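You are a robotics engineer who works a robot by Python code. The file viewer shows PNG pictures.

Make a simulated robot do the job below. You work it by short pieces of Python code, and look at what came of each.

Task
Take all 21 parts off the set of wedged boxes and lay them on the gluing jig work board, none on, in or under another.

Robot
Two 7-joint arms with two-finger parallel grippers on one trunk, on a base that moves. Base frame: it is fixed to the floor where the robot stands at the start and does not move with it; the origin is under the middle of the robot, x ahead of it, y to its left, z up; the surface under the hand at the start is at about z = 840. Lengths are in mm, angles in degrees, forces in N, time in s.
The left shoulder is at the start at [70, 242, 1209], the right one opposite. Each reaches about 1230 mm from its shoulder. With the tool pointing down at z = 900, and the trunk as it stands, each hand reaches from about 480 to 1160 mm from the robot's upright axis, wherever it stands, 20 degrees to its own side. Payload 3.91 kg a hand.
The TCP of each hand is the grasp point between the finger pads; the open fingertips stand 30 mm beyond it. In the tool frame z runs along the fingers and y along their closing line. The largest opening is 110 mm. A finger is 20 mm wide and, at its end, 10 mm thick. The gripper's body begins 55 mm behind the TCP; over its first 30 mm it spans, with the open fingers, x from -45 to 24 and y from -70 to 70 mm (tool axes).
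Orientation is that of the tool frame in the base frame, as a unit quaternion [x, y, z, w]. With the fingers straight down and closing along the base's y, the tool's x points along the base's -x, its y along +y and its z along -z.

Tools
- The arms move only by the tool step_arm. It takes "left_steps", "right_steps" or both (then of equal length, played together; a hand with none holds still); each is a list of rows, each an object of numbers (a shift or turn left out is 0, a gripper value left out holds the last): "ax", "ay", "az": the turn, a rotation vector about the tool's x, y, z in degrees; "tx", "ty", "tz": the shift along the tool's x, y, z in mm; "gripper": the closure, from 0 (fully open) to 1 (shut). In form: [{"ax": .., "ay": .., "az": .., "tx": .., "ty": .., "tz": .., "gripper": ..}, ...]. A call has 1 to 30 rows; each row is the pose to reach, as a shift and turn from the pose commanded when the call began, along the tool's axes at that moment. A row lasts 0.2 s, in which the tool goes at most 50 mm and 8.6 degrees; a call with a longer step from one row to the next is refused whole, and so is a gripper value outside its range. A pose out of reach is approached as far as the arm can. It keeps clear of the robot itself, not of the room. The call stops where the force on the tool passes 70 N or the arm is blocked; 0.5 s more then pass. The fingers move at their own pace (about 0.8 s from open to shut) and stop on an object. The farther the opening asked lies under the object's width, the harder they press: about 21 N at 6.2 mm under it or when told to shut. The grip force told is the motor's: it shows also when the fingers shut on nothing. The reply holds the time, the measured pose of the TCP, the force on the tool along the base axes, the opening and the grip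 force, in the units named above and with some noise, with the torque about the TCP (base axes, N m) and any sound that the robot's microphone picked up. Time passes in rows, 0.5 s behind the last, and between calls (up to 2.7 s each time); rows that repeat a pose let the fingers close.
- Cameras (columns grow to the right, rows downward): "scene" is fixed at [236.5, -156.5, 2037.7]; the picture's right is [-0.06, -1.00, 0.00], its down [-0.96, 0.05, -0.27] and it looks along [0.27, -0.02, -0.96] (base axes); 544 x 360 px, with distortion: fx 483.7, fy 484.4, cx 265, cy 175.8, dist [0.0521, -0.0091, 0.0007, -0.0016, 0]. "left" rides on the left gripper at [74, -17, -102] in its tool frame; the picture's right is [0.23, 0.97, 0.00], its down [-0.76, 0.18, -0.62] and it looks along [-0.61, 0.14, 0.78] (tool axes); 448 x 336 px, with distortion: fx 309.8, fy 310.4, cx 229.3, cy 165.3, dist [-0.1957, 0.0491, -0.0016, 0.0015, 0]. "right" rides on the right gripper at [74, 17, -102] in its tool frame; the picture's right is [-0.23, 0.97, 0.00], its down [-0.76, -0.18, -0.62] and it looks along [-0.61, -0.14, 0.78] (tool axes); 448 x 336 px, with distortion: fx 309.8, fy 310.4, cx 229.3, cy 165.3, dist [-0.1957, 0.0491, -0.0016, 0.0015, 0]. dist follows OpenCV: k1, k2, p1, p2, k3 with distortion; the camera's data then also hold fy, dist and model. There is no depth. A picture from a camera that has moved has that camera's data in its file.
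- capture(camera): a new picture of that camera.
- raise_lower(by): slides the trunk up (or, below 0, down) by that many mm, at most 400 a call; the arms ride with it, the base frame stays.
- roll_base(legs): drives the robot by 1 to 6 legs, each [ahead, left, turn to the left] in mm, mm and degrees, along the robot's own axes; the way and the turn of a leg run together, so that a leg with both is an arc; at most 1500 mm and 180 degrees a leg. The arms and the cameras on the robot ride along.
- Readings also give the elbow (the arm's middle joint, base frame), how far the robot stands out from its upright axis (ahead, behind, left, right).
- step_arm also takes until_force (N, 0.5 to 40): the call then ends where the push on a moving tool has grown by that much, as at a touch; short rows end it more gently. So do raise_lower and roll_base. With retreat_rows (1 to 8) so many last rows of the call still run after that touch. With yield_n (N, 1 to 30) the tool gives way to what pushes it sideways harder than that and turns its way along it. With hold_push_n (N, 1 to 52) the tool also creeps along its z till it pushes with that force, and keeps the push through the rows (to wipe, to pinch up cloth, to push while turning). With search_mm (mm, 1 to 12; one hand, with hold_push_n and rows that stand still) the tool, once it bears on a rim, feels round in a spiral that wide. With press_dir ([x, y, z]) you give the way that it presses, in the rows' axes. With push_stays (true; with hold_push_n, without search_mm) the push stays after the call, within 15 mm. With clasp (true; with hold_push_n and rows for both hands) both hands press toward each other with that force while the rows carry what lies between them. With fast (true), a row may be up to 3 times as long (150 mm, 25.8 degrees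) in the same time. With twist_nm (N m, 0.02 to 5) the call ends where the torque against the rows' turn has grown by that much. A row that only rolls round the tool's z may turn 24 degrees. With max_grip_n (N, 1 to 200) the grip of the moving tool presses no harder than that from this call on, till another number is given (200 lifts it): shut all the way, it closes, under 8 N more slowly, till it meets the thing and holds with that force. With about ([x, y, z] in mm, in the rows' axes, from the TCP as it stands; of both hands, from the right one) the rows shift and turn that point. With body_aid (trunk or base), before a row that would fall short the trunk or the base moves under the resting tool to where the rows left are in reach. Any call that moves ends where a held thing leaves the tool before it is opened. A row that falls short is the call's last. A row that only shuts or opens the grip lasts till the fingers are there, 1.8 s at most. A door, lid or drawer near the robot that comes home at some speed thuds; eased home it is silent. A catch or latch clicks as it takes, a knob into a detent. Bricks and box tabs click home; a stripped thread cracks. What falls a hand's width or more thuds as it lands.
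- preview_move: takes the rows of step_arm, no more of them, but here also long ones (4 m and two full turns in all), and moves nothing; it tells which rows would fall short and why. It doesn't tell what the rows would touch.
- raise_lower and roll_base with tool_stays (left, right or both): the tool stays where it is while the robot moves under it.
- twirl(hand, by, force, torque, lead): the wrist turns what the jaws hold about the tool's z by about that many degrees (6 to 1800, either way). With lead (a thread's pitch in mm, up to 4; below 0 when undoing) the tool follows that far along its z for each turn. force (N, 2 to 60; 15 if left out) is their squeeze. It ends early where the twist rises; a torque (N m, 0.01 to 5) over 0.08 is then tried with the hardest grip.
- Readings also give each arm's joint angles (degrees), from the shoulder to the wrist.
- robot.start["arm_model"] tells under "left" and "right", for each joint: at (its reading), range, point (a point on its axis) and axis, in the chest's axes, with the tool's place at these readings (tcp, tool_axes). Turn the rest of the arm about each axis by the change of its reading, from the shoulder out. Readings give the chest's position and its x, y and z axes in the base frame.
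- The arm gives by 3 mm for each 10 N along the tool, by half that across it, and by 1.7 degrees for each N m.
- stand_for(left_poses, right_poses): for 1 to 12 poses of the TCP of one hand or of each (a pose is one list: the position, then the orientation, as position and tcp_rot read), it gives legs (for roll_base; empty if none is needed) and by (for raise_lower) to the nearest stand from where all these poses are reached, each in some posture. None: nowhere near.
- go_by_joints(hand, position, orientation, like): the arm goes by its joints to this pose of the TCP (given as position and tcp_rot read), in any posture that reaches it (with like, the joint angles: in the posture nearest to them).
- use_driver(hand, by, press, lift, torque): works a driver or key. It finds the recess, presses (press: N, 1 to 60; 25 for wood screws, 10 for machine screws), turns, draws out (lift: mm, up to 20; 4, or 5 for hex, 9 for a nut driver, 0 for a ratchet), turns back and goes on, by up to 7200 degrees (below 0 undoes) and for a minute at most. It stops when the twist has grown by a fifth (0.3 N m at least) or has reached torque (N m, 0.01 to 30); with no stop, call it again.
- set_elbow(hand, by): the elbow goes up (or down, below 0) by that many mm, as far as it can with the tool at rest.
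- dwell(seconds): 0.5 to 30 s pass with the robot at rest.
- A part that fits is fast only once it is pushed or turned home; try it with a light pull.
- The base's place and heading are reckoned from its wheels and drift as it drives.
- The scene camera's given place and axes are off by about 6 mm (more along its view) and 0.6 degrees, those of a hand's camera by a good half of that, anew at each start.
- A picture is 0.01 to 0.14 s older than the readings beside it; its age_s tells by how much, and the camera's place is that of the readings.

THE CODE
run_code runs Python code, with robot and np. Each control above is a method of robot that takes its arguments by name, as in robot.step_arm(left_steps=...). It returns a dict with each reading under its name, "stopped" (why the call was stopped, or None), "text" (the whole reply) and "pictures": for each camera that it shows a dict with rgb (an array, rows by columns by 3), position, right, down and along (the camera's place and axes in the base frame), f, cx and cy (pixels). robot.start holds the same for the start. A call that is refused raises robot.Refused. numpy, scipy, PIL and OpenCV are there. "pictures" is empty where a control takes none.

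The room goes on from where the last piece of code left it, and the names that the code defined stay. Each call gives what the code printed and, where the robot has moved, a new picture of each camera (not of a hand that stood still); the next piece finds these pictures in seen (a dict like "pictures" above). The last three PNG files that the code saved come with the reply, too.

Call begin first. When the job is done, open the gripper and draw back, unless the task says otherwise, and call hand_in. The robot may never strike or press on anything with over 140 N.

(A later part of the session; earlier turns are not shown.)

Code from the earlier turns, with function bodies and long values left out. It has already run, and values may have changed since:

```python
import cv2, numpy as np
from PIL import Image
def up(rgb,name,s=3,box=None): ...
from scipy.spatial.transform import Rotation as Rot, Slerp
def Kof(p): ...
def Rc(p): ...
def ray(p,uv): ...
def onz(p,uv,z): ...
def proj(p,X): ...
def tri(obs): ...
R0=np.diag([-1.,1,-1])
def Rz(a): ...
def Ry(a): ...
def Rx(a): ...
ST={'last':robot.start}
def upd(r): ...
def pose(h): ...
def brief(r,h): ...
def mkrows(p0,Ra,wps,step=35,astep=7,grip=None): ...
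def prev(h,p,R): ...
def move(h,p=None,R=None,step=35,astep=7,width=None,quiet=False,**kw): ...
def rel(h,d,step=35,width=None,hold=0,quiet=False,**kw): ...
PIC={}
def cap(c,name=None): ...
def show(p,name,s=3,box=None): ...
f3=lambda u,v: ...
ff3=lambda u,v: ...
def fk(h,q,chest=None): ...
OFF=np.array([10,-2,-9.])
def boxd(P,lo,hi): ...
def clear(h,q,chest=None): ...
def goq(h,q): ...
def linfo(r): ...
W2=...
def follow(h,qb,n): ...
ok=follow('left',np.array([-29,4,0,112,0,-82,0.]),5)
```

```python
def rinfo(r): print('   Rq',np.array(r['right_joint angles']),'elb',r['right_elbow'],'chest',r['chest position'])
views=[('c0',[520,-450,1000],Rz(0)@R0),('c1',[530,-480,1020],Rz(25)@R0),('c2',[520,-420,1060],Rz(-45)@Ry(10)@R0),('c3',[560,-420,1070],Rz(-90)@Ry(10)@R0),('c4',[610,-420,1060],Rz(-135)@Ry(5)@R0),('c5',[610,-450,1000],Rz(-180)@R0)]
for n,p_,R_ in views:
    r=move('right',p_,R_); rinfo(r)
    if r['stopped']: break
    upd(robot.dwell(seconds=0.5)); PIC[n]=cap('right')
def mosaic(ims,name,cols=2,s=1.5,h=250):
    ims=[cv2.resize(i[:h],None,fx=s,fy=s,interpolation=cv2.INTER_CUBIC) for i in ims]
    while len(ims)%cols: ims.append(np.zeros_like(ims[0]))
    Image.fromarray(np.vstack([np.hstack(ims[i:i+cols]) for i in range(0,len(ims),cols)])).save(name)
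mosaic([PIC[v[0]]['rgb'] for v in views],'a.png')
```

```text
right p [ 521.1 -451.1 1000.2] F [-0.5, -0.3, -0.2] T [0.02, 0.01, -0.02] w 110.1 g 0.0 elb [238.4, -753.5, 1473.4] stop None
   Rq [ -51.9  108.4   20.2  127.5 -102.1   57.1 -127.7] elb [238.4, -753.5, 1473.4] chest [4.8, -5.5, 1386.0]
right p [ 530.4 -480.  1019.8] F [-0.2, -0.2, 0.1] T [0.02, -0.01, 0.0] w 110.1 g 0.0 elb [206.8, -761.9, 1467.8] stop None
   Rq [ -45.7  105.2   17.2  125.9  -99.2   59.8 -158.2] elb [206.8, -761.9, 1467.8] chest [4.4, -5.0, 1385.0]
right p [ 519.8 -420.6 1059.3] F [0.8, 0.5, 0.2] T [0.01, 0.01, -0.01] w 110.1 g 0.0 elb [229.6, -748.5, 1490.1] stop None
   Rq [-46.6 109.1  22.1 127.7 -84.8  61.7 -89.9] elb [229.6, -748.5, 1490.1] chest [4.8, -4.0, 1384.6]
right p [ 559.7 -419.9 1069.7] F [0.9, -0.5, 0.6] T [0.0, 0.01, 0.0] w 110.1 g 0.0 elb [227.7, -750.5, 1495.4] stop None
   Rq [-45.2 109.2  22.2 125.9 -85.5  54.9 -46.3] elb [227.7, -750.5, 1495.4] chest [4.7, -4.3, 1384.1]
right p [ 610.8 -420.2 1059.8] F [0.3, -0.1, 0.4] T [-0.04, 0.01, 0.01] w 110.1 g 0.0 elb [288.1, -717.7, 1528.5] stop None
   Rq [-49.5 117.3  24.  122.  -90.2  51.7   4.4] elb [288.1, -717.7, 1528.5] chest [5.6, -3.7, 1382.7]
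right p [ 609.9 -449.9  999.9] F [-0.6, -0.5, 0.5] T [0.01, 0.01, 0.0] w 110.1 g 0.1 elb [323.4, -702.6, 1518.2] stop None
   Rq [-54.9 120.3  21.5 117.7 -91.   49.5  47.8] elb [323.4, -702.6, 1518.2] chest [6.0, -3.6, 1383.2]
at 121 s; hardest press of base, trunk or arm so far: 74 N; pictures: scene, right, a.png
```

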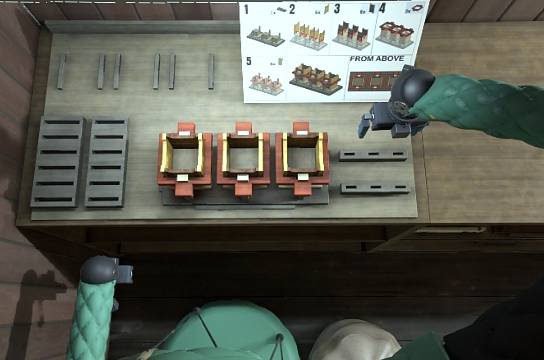

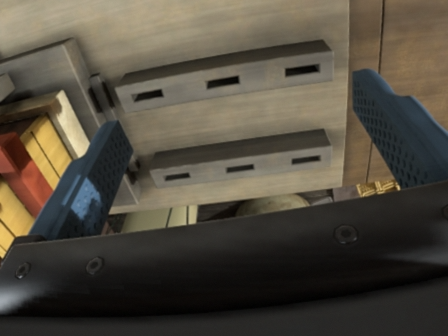

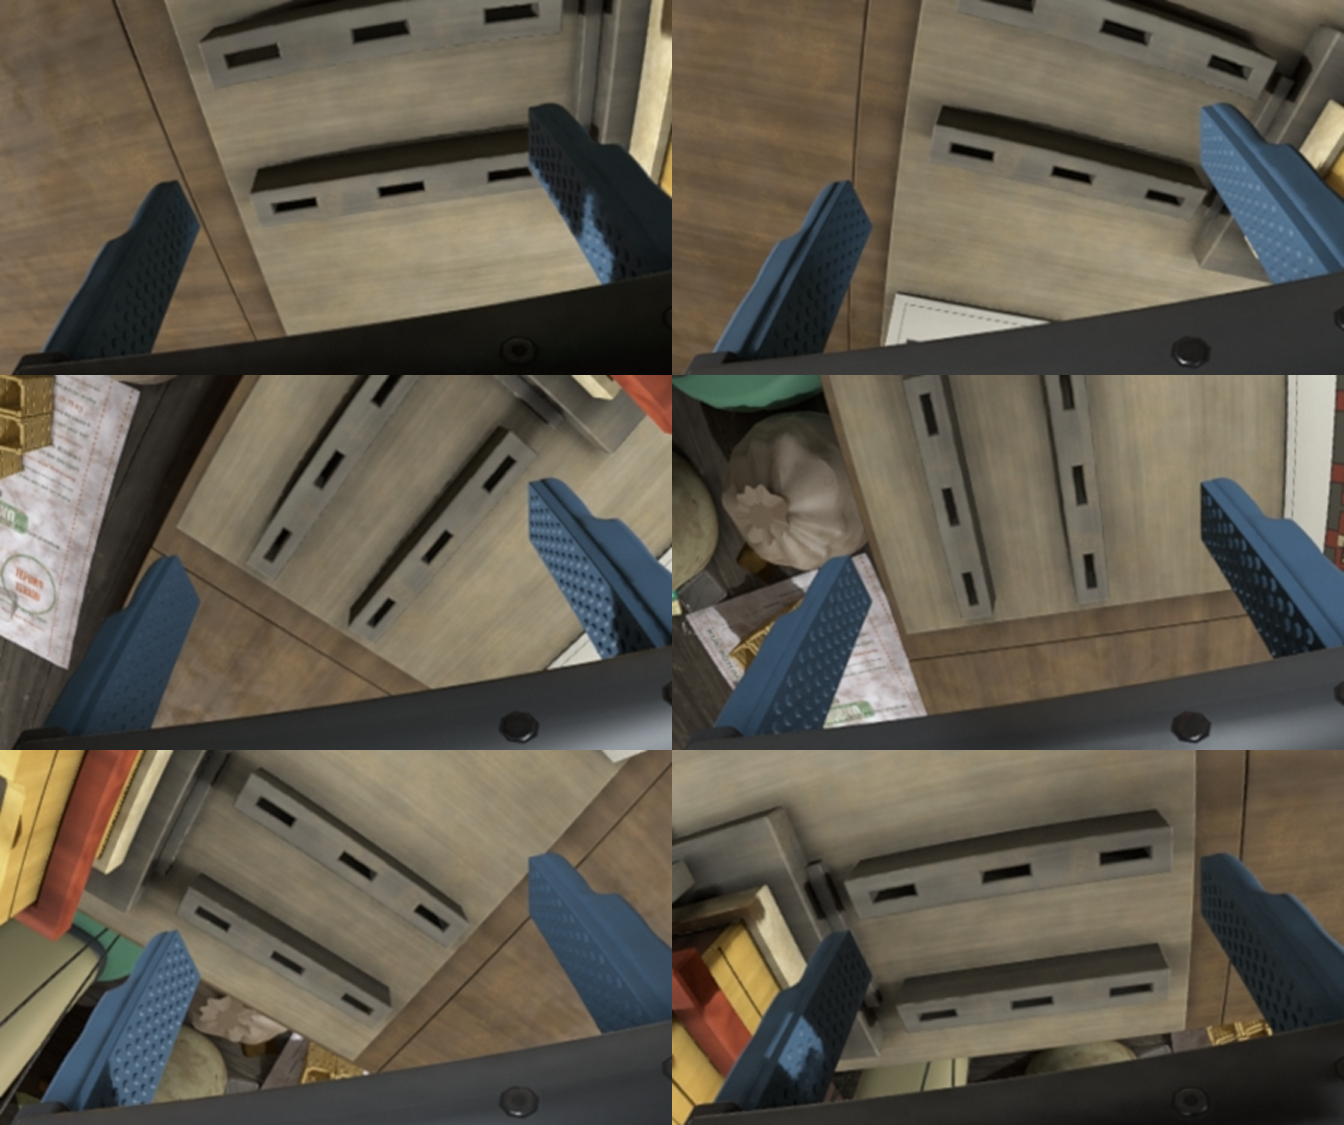

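```python
from scipy.optimize import least_squares
raw={'c0':((0,0),dict(N3=(252,56),N2=(381,31),N1=(511,13),F3=(295,205),F2=(402,189))),
'c1':((672,0),dict(N2=(1124,31),N1=(1229,67),F3=(971,152),F2=(1072,175),F1=(1165,198))),
'c2':((0,375),dict(N3=(277,545),N2=(330,469),F3=(381,612),F2=(437,547),F1=(500,473))),
'c3':((672,375),dict(N1=(928,414),N2=(951,506),N3=(969,588),F2=(1079,484),F3=(1090,571))),
'c4':((0,750),dict(F1=(275,811),F2=(357,865),F3=(431,917),N1=(212,918),N2=(288,962),N3=(358,1004))),
'c5':((672,750),dict(F1=(893,893),F2=(1006,873),F3=(1125,855),N1=(938,1015),N2=(1032,1003),N3=(1131,990)))}
OBS=[]
for v,(o,d) in raw.items():
    for k,uv in d.items(): OBS.append((v,k,(np.array(uv)-o+.5)/1.5-.5))
CAL=np.zeros(6)
def corr(p,c=None):
    c=CAL if c is None else c
    R=Rc(p); R2=R@Rot.from_rotvec(np.radians(c[3:])).as_matrix()
    q=dict(p); q['position']=p['position']+R@c[:3]; q['right'],q['down'],q['along']=R2.T; return q
def BA(OBS):
    names=sorted({k for _,k,_ in OBS})
    X0=np.array([tri([(PIC[v],uv) for v,kk,uv in OBS if kk==k])[0] for k in names])
    def res(x):
        c=x[:6];X=x[6:].reshape(-1,3);C={v:corr(PIC[v],c) for v in {o[0] for o in OBS}}
        return np.concatenate([proj(C[v],X[names.index(k)])[0]-uv for v,k,uv in OBS]+[c[:3]/3*.7,c[3:]/.35*.7])
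    s=least_squares(res,np.r_[np.zeros(6),X0.ravel()])
    print('rms before',np.sqrt(np.mean(res(np.r_[np.zeros(6),X0.ravel()])**2)),'after',np.sqrt(np.mean(s.fun**2)),'cal',np.round(s.x[:6],2).tolist())
    cov=np.linalg.inv(s.jac.T@s.jac)*.7**2;print('sd',np.round(np.sqrt(np.diag(cov))[:9],2).tolist())
    return s.x[:6],dict(zip(names,s.x[6:].reshape(-1,3)))
CAL,WS=BA(OBS)
for k,v in WS.items(): print(k,v)
def ortho(p,z,c,half,res=0.25,rot=0):
    # picture up = +x, left = +y
    hx,hy=half; xs=np.arange(hx,-hx,-res); ys=np.arange(hy,-hy,-res)
    G=np.stack(np.meshgrid(xs,ys,indexing='ij'),-1).reshape(-1,2)@Rz(rot)[:2,:2].T+np.array(c[:2])
    uv=proj(p,np.c_[G,np.full(len(G),z)]).reshape(len(xs),len(ys),2).astype(np.float32)
    return cv2.remap(p['rgb'],uv[...,0],uv[...,1],cv2.INTER_CUBIC)
zt=np.mean([v[2] for v in WS.values()])
ims=[ortho(corr(PIC[v]),zt,WS['F2'],(20,100),0.25,-2.8) for v in raw]
Image.fromarray(np.vstack(ims)).save('a.png')
```

```text
rms before 2.4650142651251272 after 0.38793343389301493 cal [-2.45, 3.92, 2.01, -0.37, 0.01, -0.27]
sd [0.9, 1.74, 2.02, 0.21, 0.2, 0.28, 0.56, 0.81, 2.24]
F1 [ 589.8 -377.   886.1]
F2 [ 587.  -437.   885.6]
F3 [ 584.1 -497.   885.8]
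N1 [ 504.8 -373.5  885.7]
N2 [ 502.1 -433.2  885.2]
N3 [ 499.2 -493.2  886.2]
at 121 s; hardest press of base, trunk or arm so far: 74 N; pictures: a.png
```

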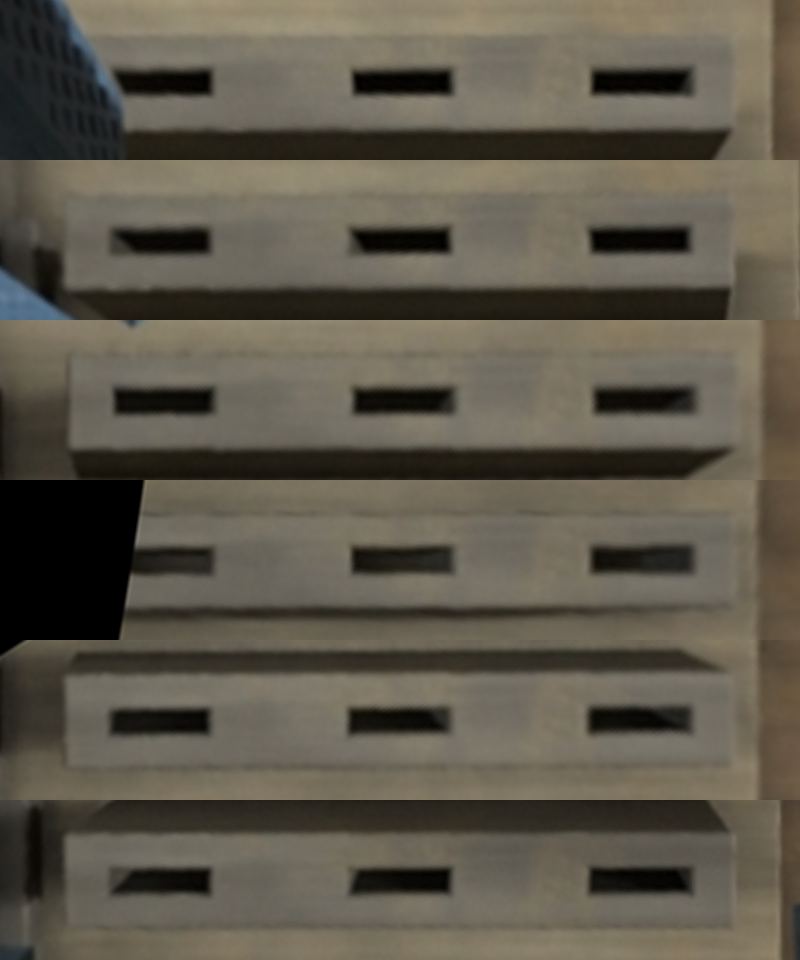

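```python
def toolcam(p,pos,R):
    q=dict(p); q['position']=R.T@(p['position']-pos); q['right'],q['down'],q['along']=(R.T@Rc(p)).T; return q
TC0=toolcam(PIC['c5'],*pose('right')); print(TC0['position'],Rc(TC0).T*100)
def mark(p,pts,name,s=4,box=None,lines=()):
    im=cv2.resize(p['rgb'],None,fx=s,fy=s,interpolation=cv2.INTER_CUBIC)
    if len(pts):
        for u in proj(p,pts): cv2.drawMarker(im,(int(round((u[0]+.5)*s-.5)),int(round((u[1]+.5)*s-.5))),(0,255,0),cv2.MARKER_CROSS,10,1)
    for a,b in lines:
        L=proj(p,np.linspace(np.array(a,float),np.array(b,float),10)); cv2.polylines(im,[np.round((L+.5)*s-.5).astype(np.int32)],False,(0,255,255),1)
    if box: im=im[box[1]*s:box[3]*s,box[0]*s:box[2]*s]
    if name: Image.fromarray(im).save(name)
    return im
tips=[(x,y,30) for x in (-10,10) for y in (-55,55)]
mark(corr(TC0),tips,'a.png',4,(60,40,420,220))
r=move('right',[610,-420,1080],Rz(-135)@R0,quiet=True)
r=move('right',[560,-345,1075],Rz(-200)@R0); rinfo(r); upd(robot.dwell(seconds=0.5)); PIC['w1']=cap('right')
r=move('right',[560,-365,1065],Rz(-270)@R0); rinfo(r); upd(robot.dwell(seconds=0.5)); PIC['w2']=cap('right')
show(PIC['w1'],'b.png',3,(0,0,448,250)); show(PIC['w2'],'c.png',3,(0,0,448,250))
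```

```text
[  72.6   17.6 -103. ] [[-22.9  97.3  -0.1]
 [-76.2 -18.  -62.2]
 [-60.5 -14.2  78.3]]
right p [ 560.6 -344.6 1076.3] F [-0.1, 0.5, -0.1] T [0.01, -0.02, 0.0] w 110.1 g 0.1 elb [337.9, -674.7, 1573.3] stop None
   Rq [-48.9 125.6  23.8 129.9 -91.   52.7  82.4] elb [337.9, -674.7, 1573.3] chest [6.3, -2.6, 1383.3]
right p [ 558.5 -365.2 1065.6] F [-0.1, 0.0, 0.0] T [0.01, 0.0, 0.0] w 110.1 g 0.1 elb [321.4, -692.5, 1556.2] stop None
   Rq [-49.1 122.6  23.2 129.4 -92.7  53.4 150.7] elb [321.4, -692.5, 1556.2] chest [5.0, -4.0, 1383.9]
at 129 s; hardest press of base, trunk or arm so far: 74 N; pictures: scene, right, a.png, b.png, c.png
```

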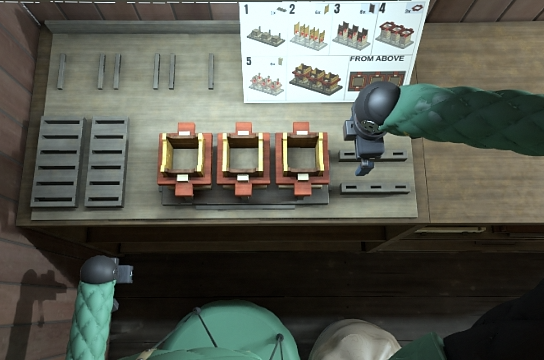

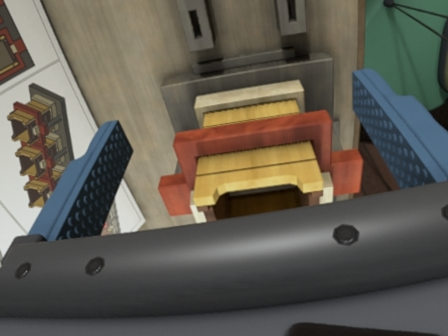

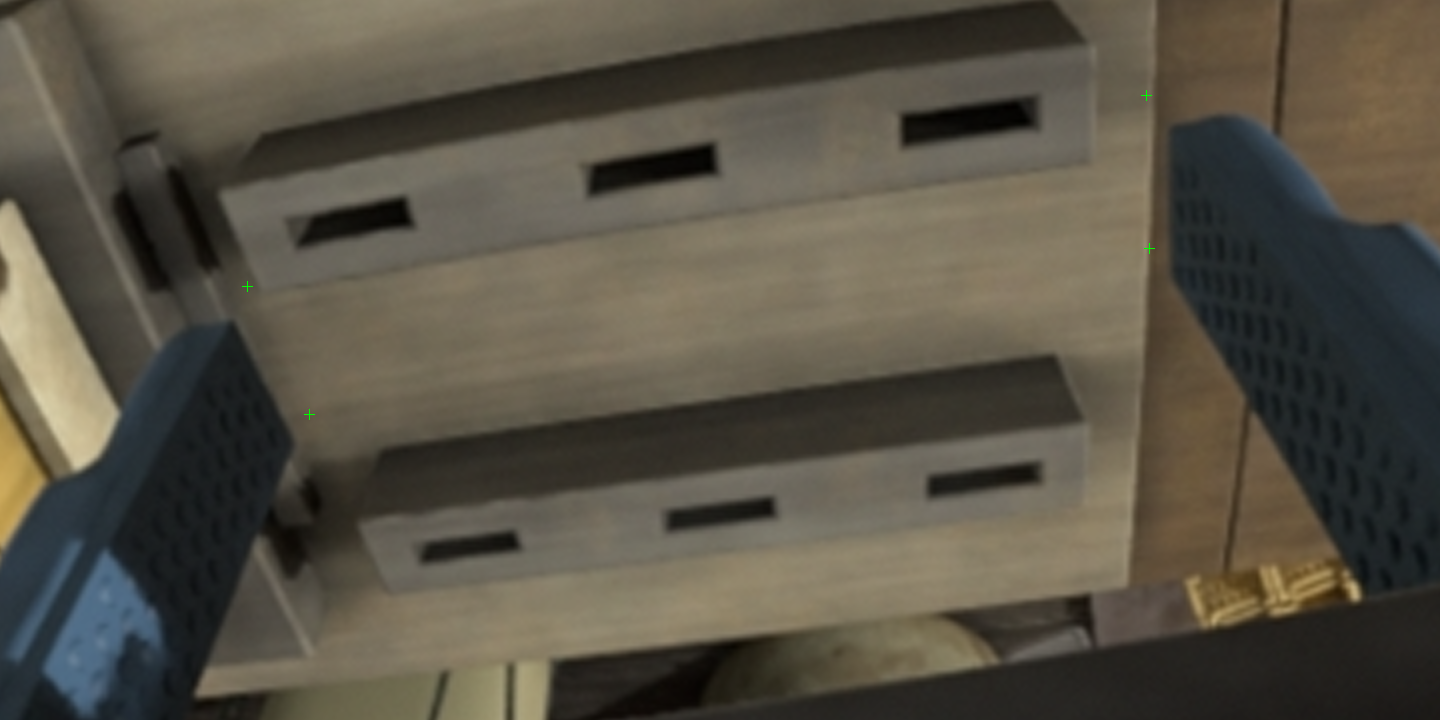

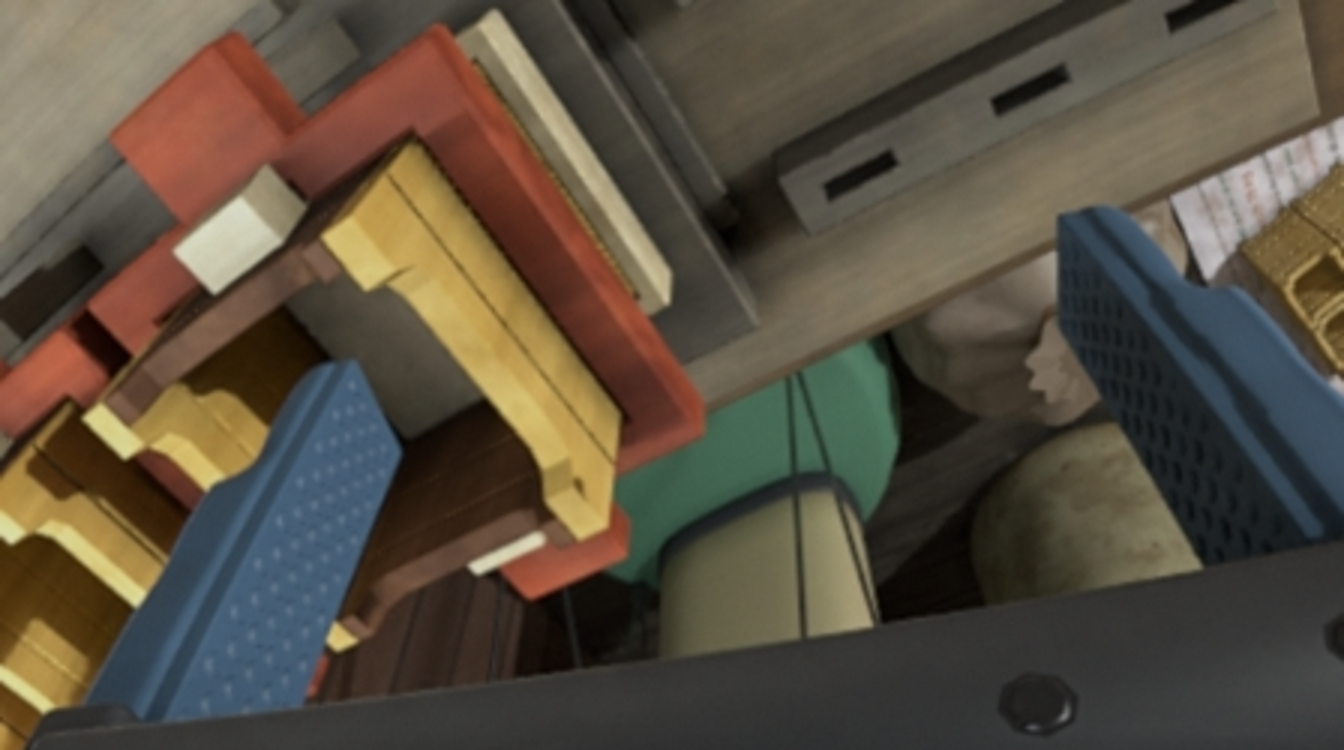

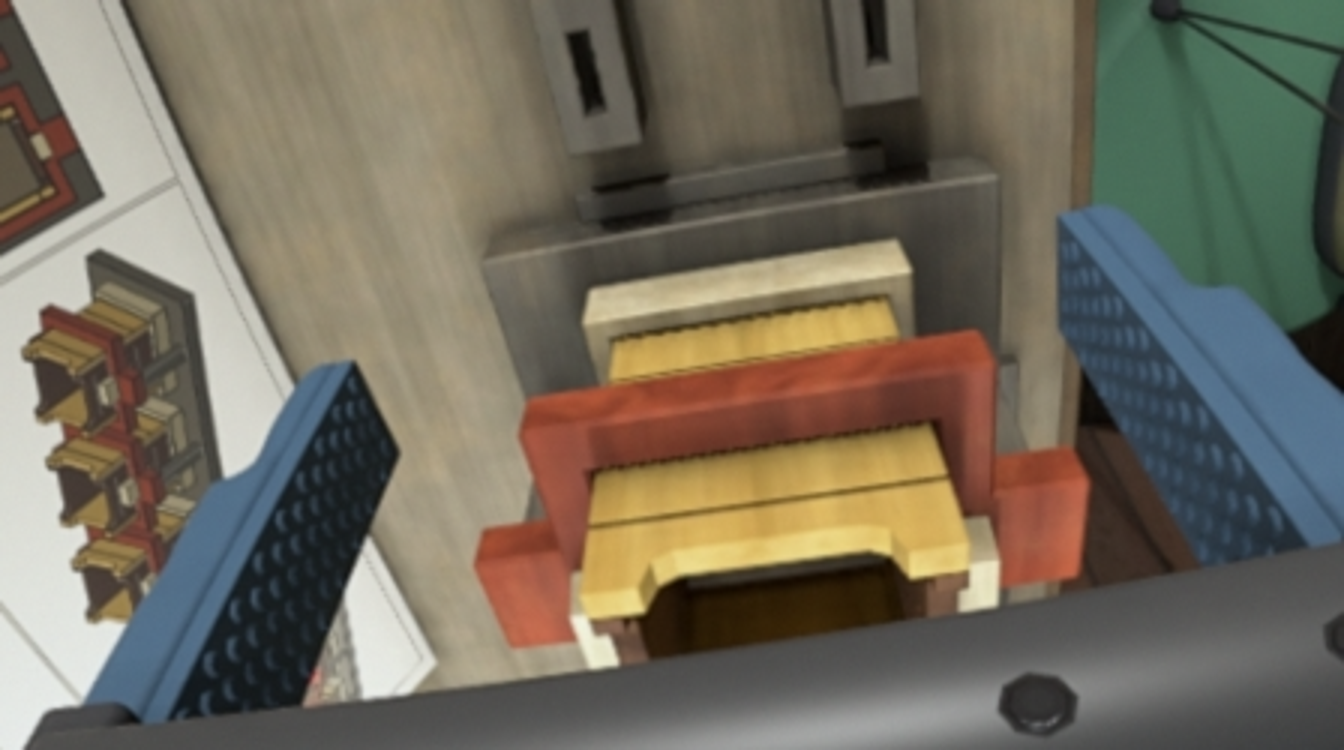

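```python
Ps=[];Rs=[];Cs=[];CR=[]
for i in range(8):
    r=upd(robot.dwell(seconds=0.5)); p_,R_=pose('right'); Ps.append(p_);Rs.append(np.degrees(Rot.from_matrix(R_@(Rz(-270)@R0).T).as_rotvec()))
    c=cap('right'); Cs.append(c['position']); CR.append(c['along'])
np.set_printoptions(precision=2)
print(np.array(Ps));print(np.array(Rs));print(np.array(Cs));print(np.array(CR)*100)
TC=dict(PIC['c5']); Rn=Rc(toolcam(c,*pose('right')))
U,_,Vt=np.linalg.svd(np.mean([Rc(toolcam(robot.start['pictures']['right'],np.array(robot.start['right_position']),Rot.from_quat(robot.start['right_tcp_rot']).as_matrix())),Rn,Rc(TC0)],0)); Rn=U@Vt
TC['position']=np.array([74,17,-102.]);TC['right'],TC['down'],TC['along']=Rn.T; print(Rn.T*100)
for nm,cam in (('nominal',TC),('corr',corr(TC))):
    for uv,y in [((233,322),-55),((294,440),-55),((1171,129),55),((1171,270),55)]:
        uv=(np.array(uv)+.5)/4-.5+[60,40]; d=ray(cam,uv)[0]; o=cam['position']; print(nm,o+d*(y-o[1])/d[1])
```

```text
[[ 557.8 -366.2 1064.7]
 [ 557.7 -366.2 1064.7]
 [ 557.7 -366.2 1064.7]
 [ 557.7 -366.2 1064.7]
 [ 557.7 -366.2 1064.7]
 [ 557.7 -366.2 1064.7]
 [ 557.7 -366.2 1064.7]
 [ 557.7 -366.2 1064.7]]
[[ 0.16 -0.16 -0.24]
 [ 0.16 -0.16 -0.24]
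 [ 0.16 -0.16 -0.24]
 [ 0.16 -0.16 -0.24]
 [ 0.16 -0.16 -0.24]
 [ 0.16 -0.16 -0.24]
 [ 0.16 -0.16 -0.24]
 [ 0.16 -0.16 -0.24]]
[[ 540.  -440.6 1166.5]
 [ 540.  -440.6 1166.5]
 [ 540.  -440.6 1166.5]
 [ 540.  -440.6 1166.5]
 [ 540.  -440.6 1166.5]
 [ 540.  -440.6 1166.5]
 [ 540.  -440.6 1166.5]
 [ 540.  -440.6 1166.5]]
[[ 14.74  60.79 -78.03]
 [ 14.74  60.79 -78.03]
 [ 14.73  60.79 -78.03]
 [ 14.74  60.79 -78.03]
 [ 14.74  60.79 -78.03]
 [ 14.73  60.79 -78.03]
 [ 14.73  60.79 -78.03]
 [ 14.73  60.79 -78.03]]
[[-22.73  97.38  -0.05]
 [-76.24 -17.83 -62.21]
 [-60.59 -14.1   78.3 ]]
nominal [ 12.4  -55.    30.59]
nominal [ -6.81 -55.    31.18]
nominal [19.54 55.   13.9 ]
nominal [ 2.93 55.   14.45]
corr [ 10.9  -55.    22.36]
corr [ -7.41 -55.    22.94]
corr [10.07 55.   24.05]
corr [-8.02 55.   24.34]
at 133 s; hardest press of base, trunk or arm so far: 74 N; pictures: scene
```

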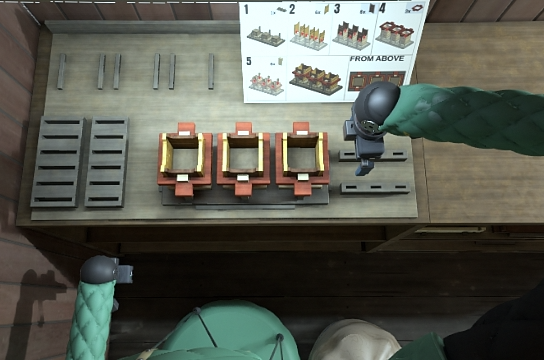

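```python
C=lambda n:corr(PIC[n])
def T(name,*obs):
    X,e=tri([(C(n),uv) for n,uv in obs]); print(name,X,'local',(X-ORG)@RB,e); return X
RB=Rz(-2.72); ORG=np.array([555.,-249,0])
T('horn near/right',('v1',ff3(864,862)),('v2',f3(345,330)),('w1',f3(581,540)))
T('horn far/left',('v1',ff3(415,577)),('v2',f3(750,551)),('v3',f3(760,583)),('w1',f3(83,418)))
T('horn far/right',('v1',ff3(764,530)),('v2',f3(458,583)),('w1',f3(319,237)),('w2',f3(583,596)))
T('frame near/right',('v1',ff3(910,968)),('v2',f3(325,212)),('v3',f3(317,257)),('w1',f3(703,432)),('w2',f3(994,358)))
T('frame far/left',('v1',ff3(388,628)),('v2',f3(802,487)),('v3',f3(808,502)),('w1',f3(88,308)))
T('frame far/right',('v1',ff3(790,570)),('w1',f3(425,33)),('w2',f3(520,436)))
T('wedge near a',('v2',f3(472,210)),('v3',f3(474,265)),('w2',f3(997,560)))
T('wedge near b',('v2',f3(567,188)),('v3',f3(571,243)),('v1',ff3(605,985)))
T('wedge near c',('v2',f3(577,236)),('v3',f3(584,288)),('v1',ff3(600,945)))
T('wedge near d',('v2',f3(486,254)),('v3',f3(488,303)),('v1',ff3(708,928)))
T('wedge far a',('w1',f3(174,253)),('v1',ff3(546,574)))
T('wedge far b',('w1',f3(232,191)),('v1',ff3(631,562)),('w2',f3(571,620)))
T('tab near R',('v2',f3(432,80)),('v3',f3(423,126)),('w2',f3(1088,482)),('w1',f3(629,555)))
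T('tab far R',('w1',f3(214,42)),('v1',ff3(638,520)),('w2',f3(475,567)))
T('tab far L',('w1',f3(110,136)),('v1',ff3(522,537)),('w2',f3(512,646)))
T('base corner near/right',('w1',f3(755,325)),('w2',f3(997,180)),('v2',f3(370,45)),('v3',f3(345,44)))
T('rim near/right',('w1',f3(668,303)),('w2',f3(911,271)))
```

```text
horn near/right [ 515.1  -289.14 1022.47] local [ -37.95  -41.99 1022.47] [2.9, 4.4, 7.0]
horn far/left [ 606.03 -209.16 1018.58] local [  49.08   42.21 1018.58] [1.2, 1.4, 0.5, 1.2]
horn far/right [ 601.4  -294.45 1020.18] local [  48.51  -43.2  1020.18] [2.1, 3.0, 11.1, 4.0]
frame near/right [ 498.42 -307.68  972.55] local [-53.74 -61.3  972.55] [0.8, 1.0, 0.7, 1.8, 2.1]
frame far/left [ 622.58 -192.91  974.  ] local [ 64.84  59.24 974.  ] [0.9, 1.6, 0.3, 0.7]
frame far/right [ 618.1  -313.45  973.88] local [ 66.09 -61.38 973.88] [0.8, 1.2, 0.2]
wedge near a [ 502.28 -260.05  992.08] local [-52.13 -13.54 992.08] [1.2, 0.6, 0.8]
wedge near b [ 508.51 -237.35  980.66] local [-46.99   9.43 980.66] [3.9, 0.6, 4.8]
wedge near c [ 517.78 -237.09  987.53] local [-37.74  10.13 987.53] [2.1, 0.4, 2.0]
wedge near d [ 516.36 -261.94  987.57] local [-37.98 -14.76 987.57] [1.4, 0.3, 1.8]
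wedge far a [ 618.31 -240.82  993.64] local [ 62.85  11.18 993.64] [0.1, 0.1]
wedge far b [ 618.61 -264.02  992.77] local [ 64.25 -11.98 992.77] [2.1, 1.2, 0.7]
tab near R [ 472.49 -264.61  973.31] local [-81.68 -19.51 973.31] [1.7, 0.2, 0.3, 1.3]
tab far R [ 646.51 -272.97  974.04] local [ 92.55 -19.6  974.04] [0.7, 0.3, 0.2]
tab far L [ 648.66 -235.96  972.9 ] local [ 92.93  17.47 972.9 ] [1.0, 0.3, 0.8]
base corner near/right [ 471.08 -313.93  877.36] local [-80.75 -68.84 877.36] [1.4, 0.6, 1.0, 0.1]
rim near/right [ 504.75 -297.15  896.74] local [-47.91 -50.48 896.74] [0.4, 0.4]
at 133 s; hardest press of base, trunk or arm so far: 74 N; pictures: none, as the robot has not moved
```

```python
np.set_printoptions(precision=1)
YAW=-2.72
B={3:np.array([560.9,-250.4,0])}
def L(b,x,y,z): return B[b]+RB@np.array([x,y,z],float)
def RY(a): return Rz(YAW+a)@R0
def campose(p):
    R=Rc(p)@Rn.T; U,_,Vt=np.linalg.svd(R);R=U@Vt
    return p['position']-R@np.array([74,17,-102.]),R
def perr(p_,R_,c=None):
    a,Ra=pose('right'); s='  read err %s rot %s'%(a-p_,np.round(np.degrees(Rot.from_matrix(Ra@R_.T).as_rotvec()),2).tolist())
    if c is not None:
        a,Ra=campose(c); s+=' | cam err %s rot %s'%(a-p_,np.round(np.degrees(Rot.from_matrix(Ra@R_.T).as_rotvec()),2).tolist())
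    print(s)
for a in (-180,-90): r=move('right',[560,-380,1090],RY(a),quiet=True,astep=8)
r=move('right',[530,-330,1090],RY(0),quiet=True,astep=8)
tg=L(3,-56,0,1065)
r=move('right',tg,RY(0),width=40); c=cap('right'); perr(tg,RY(0),c)
r=upd(robot.dwell(seconds=0.5)); c=cap('right','h1'); perr(tg,RY(0),c)
tg=L(3,-56,0,1035)
r=move('right',tg,RY(0),step=15); c=cap('right'); perr(tg,RY(0),c)
r=upd(robot.dwell(seconds=0.5)); c=cap('right','h2'); perr(tg,RY(0),c); rinfo(r)
def rect(b,x0,x1,y0,y1,z):
    P=[L(b,x0,y0,z),L(b,x1,y0,z),L(b,x1,y1,z),L(b,x0,y1,z)]; return [(P[i],P[(i+1)%4]) for i in range(4)]
for n,fn in (('h1','a.png'),('h2','b.png')):
    mark(C(n),[],fn,4,(80,0,380,220),rect(3,-58,-44,-12,12,992.7)+rect(3,-60,60,-60,60,973.5)+rect(3,-43.5,43.5,-42.5,42.5,1019))
```

```text
right p [ 505.7 -247.7 1062.9] F [0.9, 0.9, 0.2] T [-0.05, 0.0, 0.0] w 40.0 g 0.1 elb [412.2, -619.4, 1582.1] stop None
  read err [ 0.7  0.  -2.1] rot [0.0, 0.0, -0.26] | cam err [-0.3  0.5 -2.1] rot [0.02, -0.07, -0.34]
  read err [ 0.9 -0.1 -2.3] rot [0.0, 0.0, -0.26] | cam err [ 0.2  0.7 -2.9] rot [0.07, -0.14, -0.14]
right p [ 504.1 -248.  1034.6] F [0.4, -0.3, -0.6] T [0.02, 0.0, -0.01] w 40.0 g 0.1 elb [422.4, -608.0, 1563.5] stop None
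  read err [-0.9 -0.3 -0.4] rot [0.0, 0.0, -0.26] | cam err [-2.   0.8 -1.1] rot [0.1, -0.09, -0.09]
  read err [-0.7 -0.3 -0.5] rot [0.0, 0.0, -0.26] | cam err [-1.8  0.8 -1.1] rot [0.11, -0.08, -0.11]
   Rq [ -58.8  135.5   29.2  136.4 -102.5   48.6  -92.4] elb [426.7, -610.8, 1563.1] chest [7.0, -2.4, 1383.5]
at 144 s; hardest press of base, trunk or arm so far: 74 N; pictures: scene, right, a.png, b.png
```

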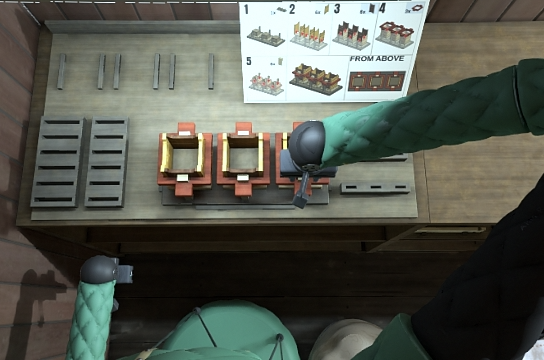

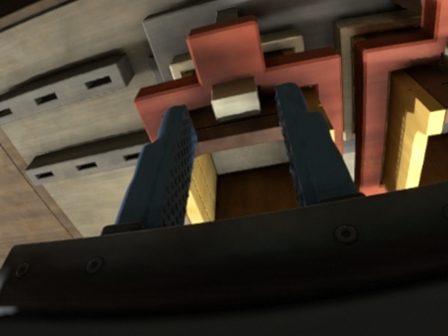

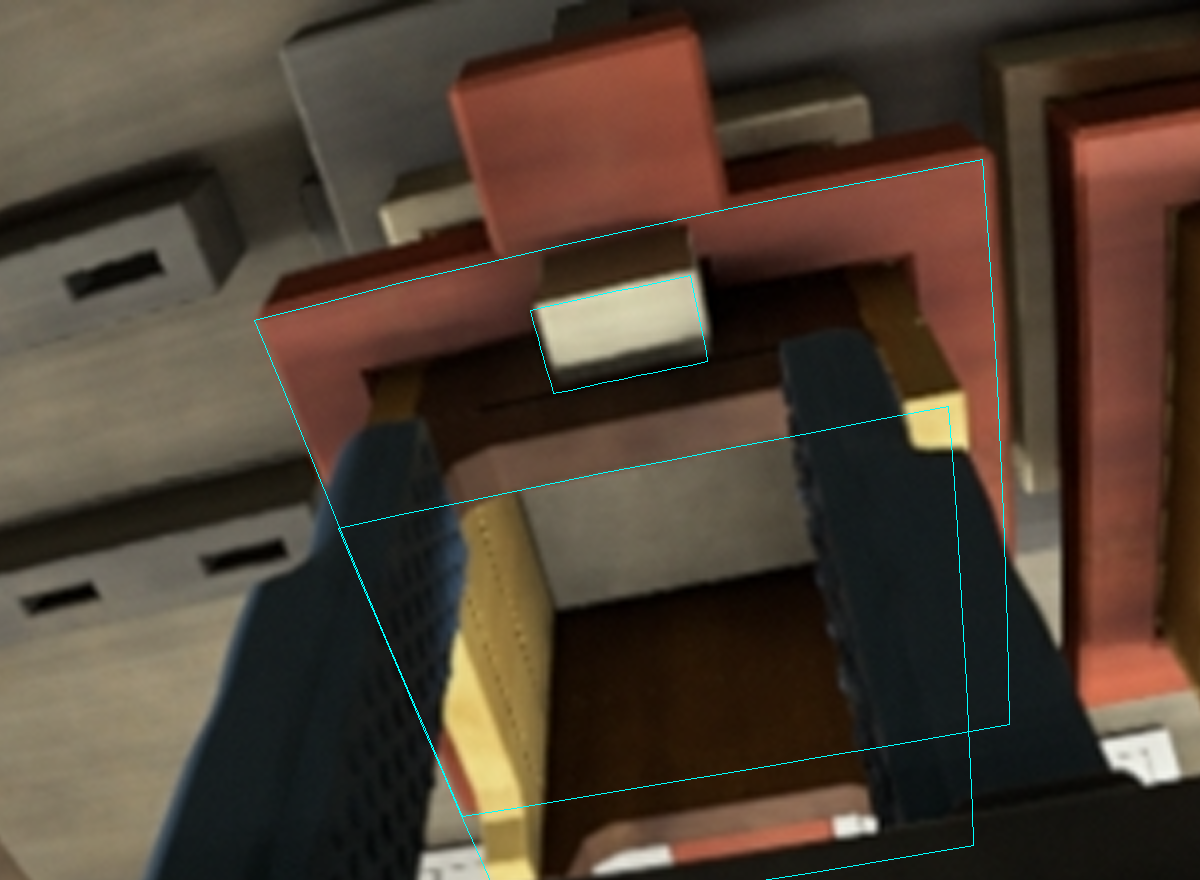

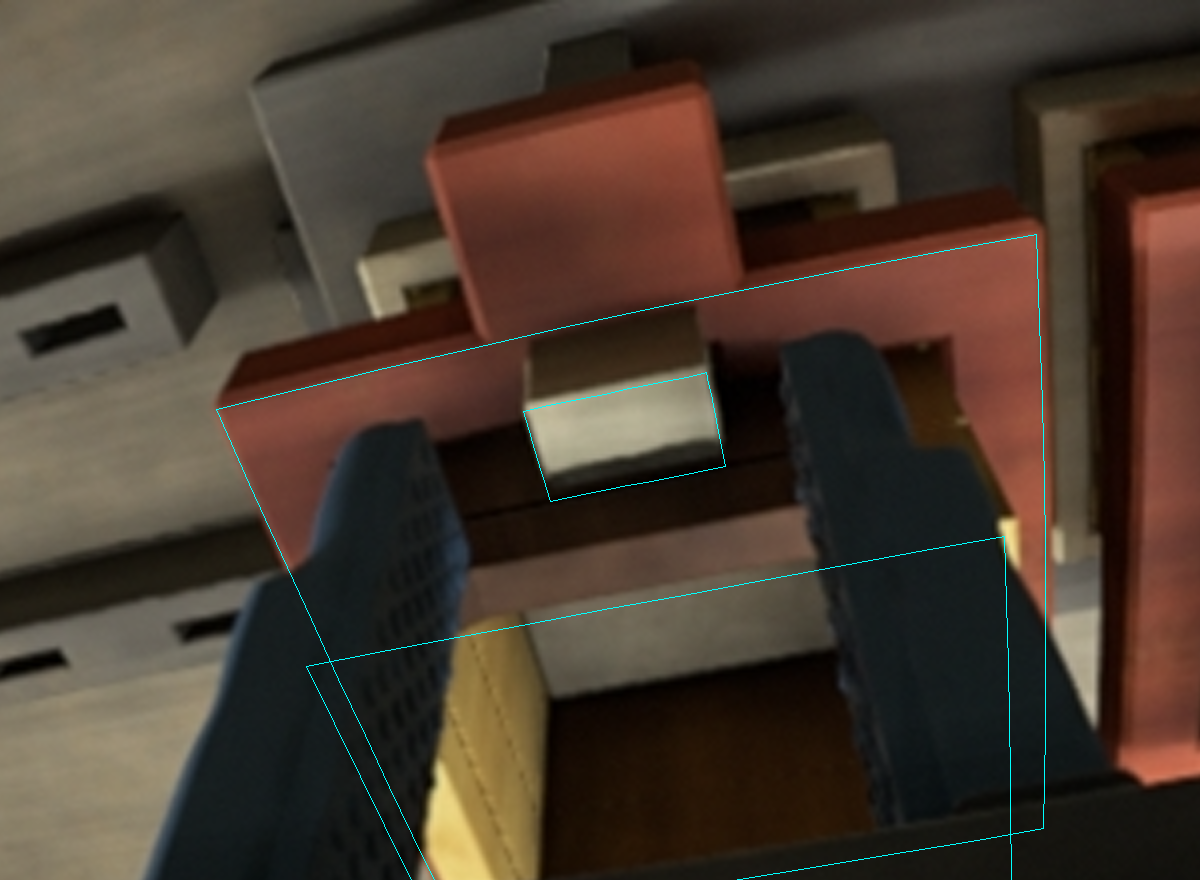

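```python
def cur():
    return campose(cap('right'))
def go(p=None,R=None,step=35,astep=7,width=None,hold=0,quiet=True,via=(),**kw):
    p0,Ra=cur(); p=p0 if p is None else np.array(p,float); R=Ra if R is None else R
    rows=mkrows(p0,Ra,list(via)+[(p,R)],step,astep,None if width is None else 1-width/110)
    if len(rows)+hold>30:
        r=upd(robot.step_arm(right_steps=rows[:25],**kw))
        if r['stopped'] or via: brief(r,'right'); raise RuntimeError('long move interrupted')
        return go(p,R,step,astep,width,hold,quiet,**kw)
    r=upd(robot.step_arm(right_steps=rows+[rows[-1]]*hold,**kw))
    if not quiet or r['stopped'] or 'out of reach' in r['text'] or 'leant' in r['text']: brief(r,'right')
    if 'out of reach' in r['text'] or 'leant' in r['text'] or (r['stopped'] and 'until_force' not in kw): raise RuntimeError(r['text'])
    return r
def fine(p,R,tol=0.4,n=4):
    for i in range(n):
        a,Ra=cur(); e=np.linalg.norm(a-p); ea=np.degrees(Rot.from_matrix(Ra@R.T).magnitude())
        if e<tol and ea<0.2: break
        go(p,R,step=10,hold=1)
    a,Ra=cur(); print('  fine err',a-p,np.round(np.degrees(Rot.from_matrix(Ra@R.T).as_rotvec()),2).tolist(),i)
def grip(w,n=2,**kw):
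    r=upd(robot.step_arm(right_steps=[dict(gripper=1-w/110)]*n,**kw)); brief(r,'right'); return r
fine(L(3,-56,0,1035),RY(0))
r=go(L(3,-56,0,1007),RY(0),step=4,until_force=4,quiet=False); print(cur()[0]-L(3,-56,0,1007))
r=grip(0,4)
show(cap('right'),'a.png',4,(80,0,380,220))
```

```text
fine err [-0.9  0.8  2.7] [-0.23, -0.27, -0.21] 3
right p [ 505.9 -247.  1014.3] F [-0.7, -0.5, 0.7] T [0.05, -0.02, 0.03] w 40.0 g 0.1 elb [434.8, -607.0, 1552.7] stop stopped in row 8 (right hand): the force on the tool changed by as much as was asked; the commanded pose now lies on the row's line, as far along as the tool got
[0.9 1.1 7. ]
right p [ 505.7 -247.2 1014.5] F [0.0, -0.7, 2.8] T [-0.01, -0.02, -0.04] w 23.1 g 21.1 elb [442.8, -604.7, 1552.9] stop None
at 150 s; hardest press of base, trunk or arm so far: 74 N; pictures: scene, right, a.png
```

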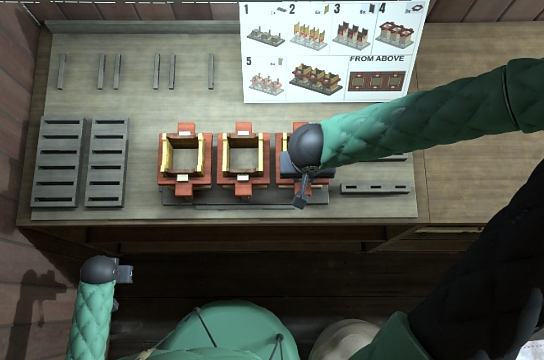

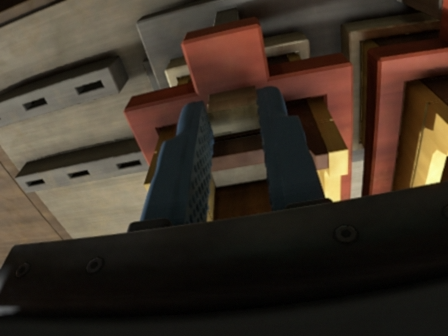

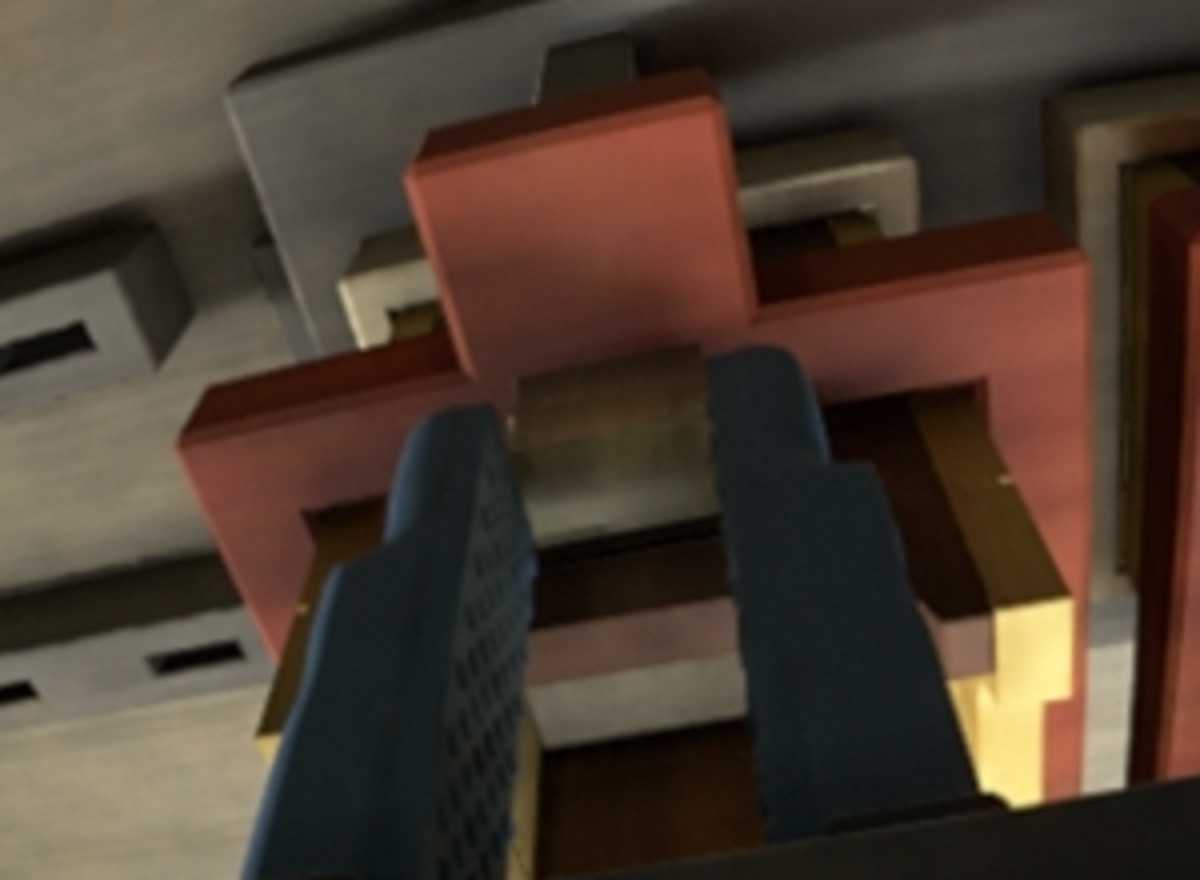

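```python
r=grip(40,2); tg=L(3,-57.5,0,1020)
def pr(): 
    r=ST['last']; print((cur()[0]-tg),(pose('right')[0]-tg),r['right_contact_force'],r['right_elbow'],r['chest position'],np.array(r['right_joint angles']))
pr()
go(tg,RY(0),step=5); pr()
for i in range(3): upd(robot.dwell(seconds=0.7)); pr()
for i in range(3): upd(robot.step_arm(right_steps=[dict(tz=0)])); pr()
for i in range(2): upd(robot.step_arm(right_steps=[dict(tz=-1)])); pr()
for i in range(2): upd(robot.step_arm(right_steps=[dict(tz=1)])); pr()
```

```text
right p [ 506.4 -247.  1015.7] F [0.3, -0.9, -0.8] T [0.05, -0.02, 0.04] w 40.0 g 0.2 elb [439.4, -609.1, 1551.4] stop None
[ 0.8  0.2 -5. ] [ 2.9  0.7 -4.3] [0.3, -0.9, -0.8] [439.4, -609.1, 1551.4] [6.0, -3.4, 1383.3] [ -61.   136.3   28.9  135.3 -104.8   47.7  -91.6]
[ 1.1  1.7 -0.1] [ 2.  -0.1 -0.2] [1.0, -0.1, 0.0] [434.6, -605.3, 1554.3] [5.9, -3.4, 1383.3] [ -60.4  136.1   28.9  135.6 -104.1   47.8  -91.4]
[ 1.4  1.7 -0.2] [ 2.2 -0.1 -0.3] [-0.1, -0.3, 0.0] [434.6, -605.3, 1554.3] [6.0, -3.4, 1383.3] [ -60.4  136.1   28.9  135.6 -104.1   47.8  -91.5]
[ 1.4  1.7 -0.2] [ 2.3 -0.1 -0.3] [-0.1, 0.4, 0.2] [434.6, -605.3, 1554.3] [6.0, -3.4, 1383.3] [ -60.4  136.1   28.9  135.6 -104.1   47.8  -91.5]
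[ 1.4  1.7 -0.2] [ 2.3 -0.1 -0.3] [0.3, -0.4, 0.0] [434.6, -605.3, 1554.3] [6.0, -3.4, 1383.3] [ -60.4  136.1   28.9  135.6 -104.1   47.8  -91.5]
[ 1.4  1.7 -0.2] [ 2.3 -0.1 -0.3] [-0.6, -0.3, 0.1] [434.6, -605.3, 1554.3] [6.0, -3.4, 1383.3] [ -60.4  136.1   28.9  135.6 -104.1   47.8  -91.5]
[ 1.4  1.7 -0.2] [ 2.3 -0.1 -0.3] [0.3, -0.2, -0.7] [434.6, -605.3, 1554.3] [6.0, -3.4, 1383.3] [ -60.4  136.1   28.9  135.6 -104.1   47.8  -91.5]
[ 1.4  1.7 -0.2] [ 2.3 -0.1 -0.3] [0.1, 0.3, 0.8] [434.6, -605.3, 1554.3] [6.0, -3.4, 1383.3] [ -60.4  136.1   28.9  135.6 -104.1   47.8  -91.5]
[0.4 0.6 1.2] [1.4 1.6 1.4] [0.6, 0.0, -0.2] [434.8, -606.8, 1553.3] [6.0, -3.4, 1383.3] [ -60.3  136.    28.9  135.7 -104.1   47.9  -91.4]
[-0.2  1.2  1.7] [1.1 1.1 1.8] [0.5, -0.5, 0.5] [432.4, -606.4, 1555.8] [6.0, -3.4, 1383.3] [ -60.2  136.    28.9  135.7 -103.9   47.9  -91.5]
[1.  0.6 1. ] [0.9 1.1 1.4] [-0.3, 0.6, -0.2] [433.6, -605.0, 1553.9] [6.0, -3.4, 1383.3] [ -60.3  136.1   28.9  135.7 -104.    47.9  -91.5]
[1.3 0.6 0.6] [1.2 1.2 1. ] [-1.7, 0.5, -0.5] [435.3, -606.0, 1556.0] [6.0, -3.4, 1383.3] [ -60.4  136.1   28.9  135.6 -104.    47.9  -91.5]
at 157 s; hardest press of base, trunk or arm so far: 74 N; pictures: scene, right
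```

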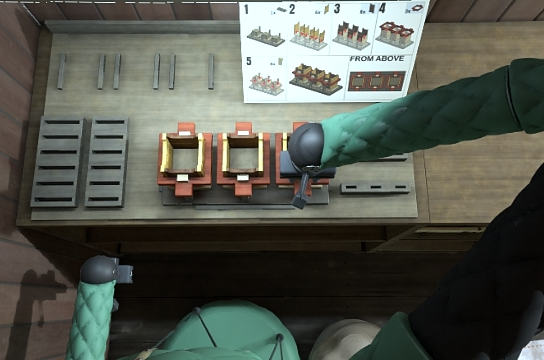

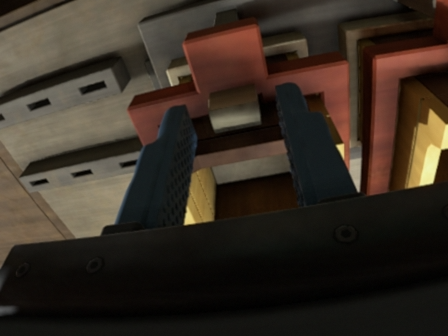

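```python
K={'p':tg+np.array([1.1,1.0,0.7]),'R':cur()[1],'vp':0.1,'vr':0.02}
def meas():
    a,Ra=cur(); b,Rb=pose('right')
    return (a+b)/2,Rot.from_matrix([Ra,Rb]).mean().as_matrix()
def kupd():
    m,Rm=meas(); g=K['vp']/(K['vp']+0.2); K['inn']=m-K['p']; K['p']=K['p']+g*(m-K['p']); K['vp']*=1-g
    g=K['vr']/(K['vr']+0.015); rv=Rot.from_matrix(Rm@K['R'].T).as_rotvec(); K['R']=Rot.from_rotvec(g*rv).as_matrix()@K['R']; K['vr']*=1-g
def kreset(): K['p'],K['R']=meas(); K['vp']=0.3;K['vr']=0.03
def go(p=None,R=None,step=35,astep=7,width=None,hold=0,quiet=True,free=True,**kw):
    p0,Ra=K['p'],K['R']; p=p0 if p is None else np.array(p,float); R=Ra if R is None else R
    rows=mkrows(p0,Ra,[(p,R)],step,astep,None if width is None else 1-width/110)
    if len(rows)+hold>30:
        s=25/len(rows); Rm=Ra@Rot.from_rotvec(Rot.from_matrix(Ra.T@R).as_rotvec()*s).as_matrix()
        r=go(p0+(p-p0)*s*0.999,Rm,step,astep,width,0,True,free,**kw)
        if r['stopped']: return r
        return go(p,R,step,astep,width,hold,quiet,free,**kw)
    r=upd(robot.step_arm(right_steps=rows+[rows[-1]]*hold,**kw))
    bad='out of reach' in r['text'] or 'leant' in r['text']
    dist=np.linalg.norm(p-p0); ang=np.degrees(Rot.from_matrix(Ra.T@R).magnitude())
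    if r['stopped'] and "row's line" in r['stopped'] and dist>0:
        d=(p-p0)/dist; m,_=meas(); s=(m-p0)@d; K['p']=p0+d*s
        K['R']=Ra@Rot.from_rotvec(Rot.from_matrix(Ra.T@R).as_rotvec()*np.clip(s/dist,0,1)).as_matrix(); K['vp']+=0.1
    elif r['stopped'] or bad: kreset()
    else:
        K['p'],K['R']=p,R; K['vp']+=0.005+(0.004*dist)**2+(0.01*ang)**2; K['vr']+=0.0005+(0.003*ang)**2+(0.0003*dist)**2
        if free: kupd()
    if not quiet or r['stopped'] or bad: brief(r,'right')
    if bad or (r['stopped'] and 'until_force' not in kw): raise RuntimeError(r['text'])
    return r
def fcam(name=None):
    # picture with the filtered pose and the mount correction
    c=dict(cap('right')); c['position']=K['p']+K['R']@np.array([74,17,-102.]); c['right'],c['down'],c['along']=(K['R']@Rn).T
    if name: PIC[name]=c
    return corr(c)
for z in (1030,1026,1022): go(L(3,-57.5,0,z),RY(0),step=5); print(K['inn'],K['p']-L(3,-57.5,0,z))
r=go(L(3,-57.5,0,1007),RY(0),step=3,until_force=5,quiet=False); print(K['p']-L(3,-57.5,0,1007))
mark(fcam(),[],'a.png',4,(80,0,380,220),rect(3,-58,-44,-12,12,992.7)+rect(3,-60,60,-60,60,973.5)+rect(3,-43.5,43.5,-42.5,42.5,1019));
```

```text
[ 0.4 -0.9 -1.1] [ 0.2 -0.3 -0.4]
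[ 0.7 -0.7 -1.3] [ 0.2 -0.2 -0.4]
[ 0.5 -0.4  0.2] [ 0.1 -0.1  0.1]
right p [ 503.9 -246.9 1006.4] F [-0.5, -0.4, 0.4] T [-0.04, 0.0, -0.01] w 40.0 g 0.0 elb [443.7, -597.7, 1547.1] stop None
[ 0.   0.1 -0.1]
at 160 s; hardest press of base, trunk or arm so far: 74 N; pictures: scene, right, a.png
```

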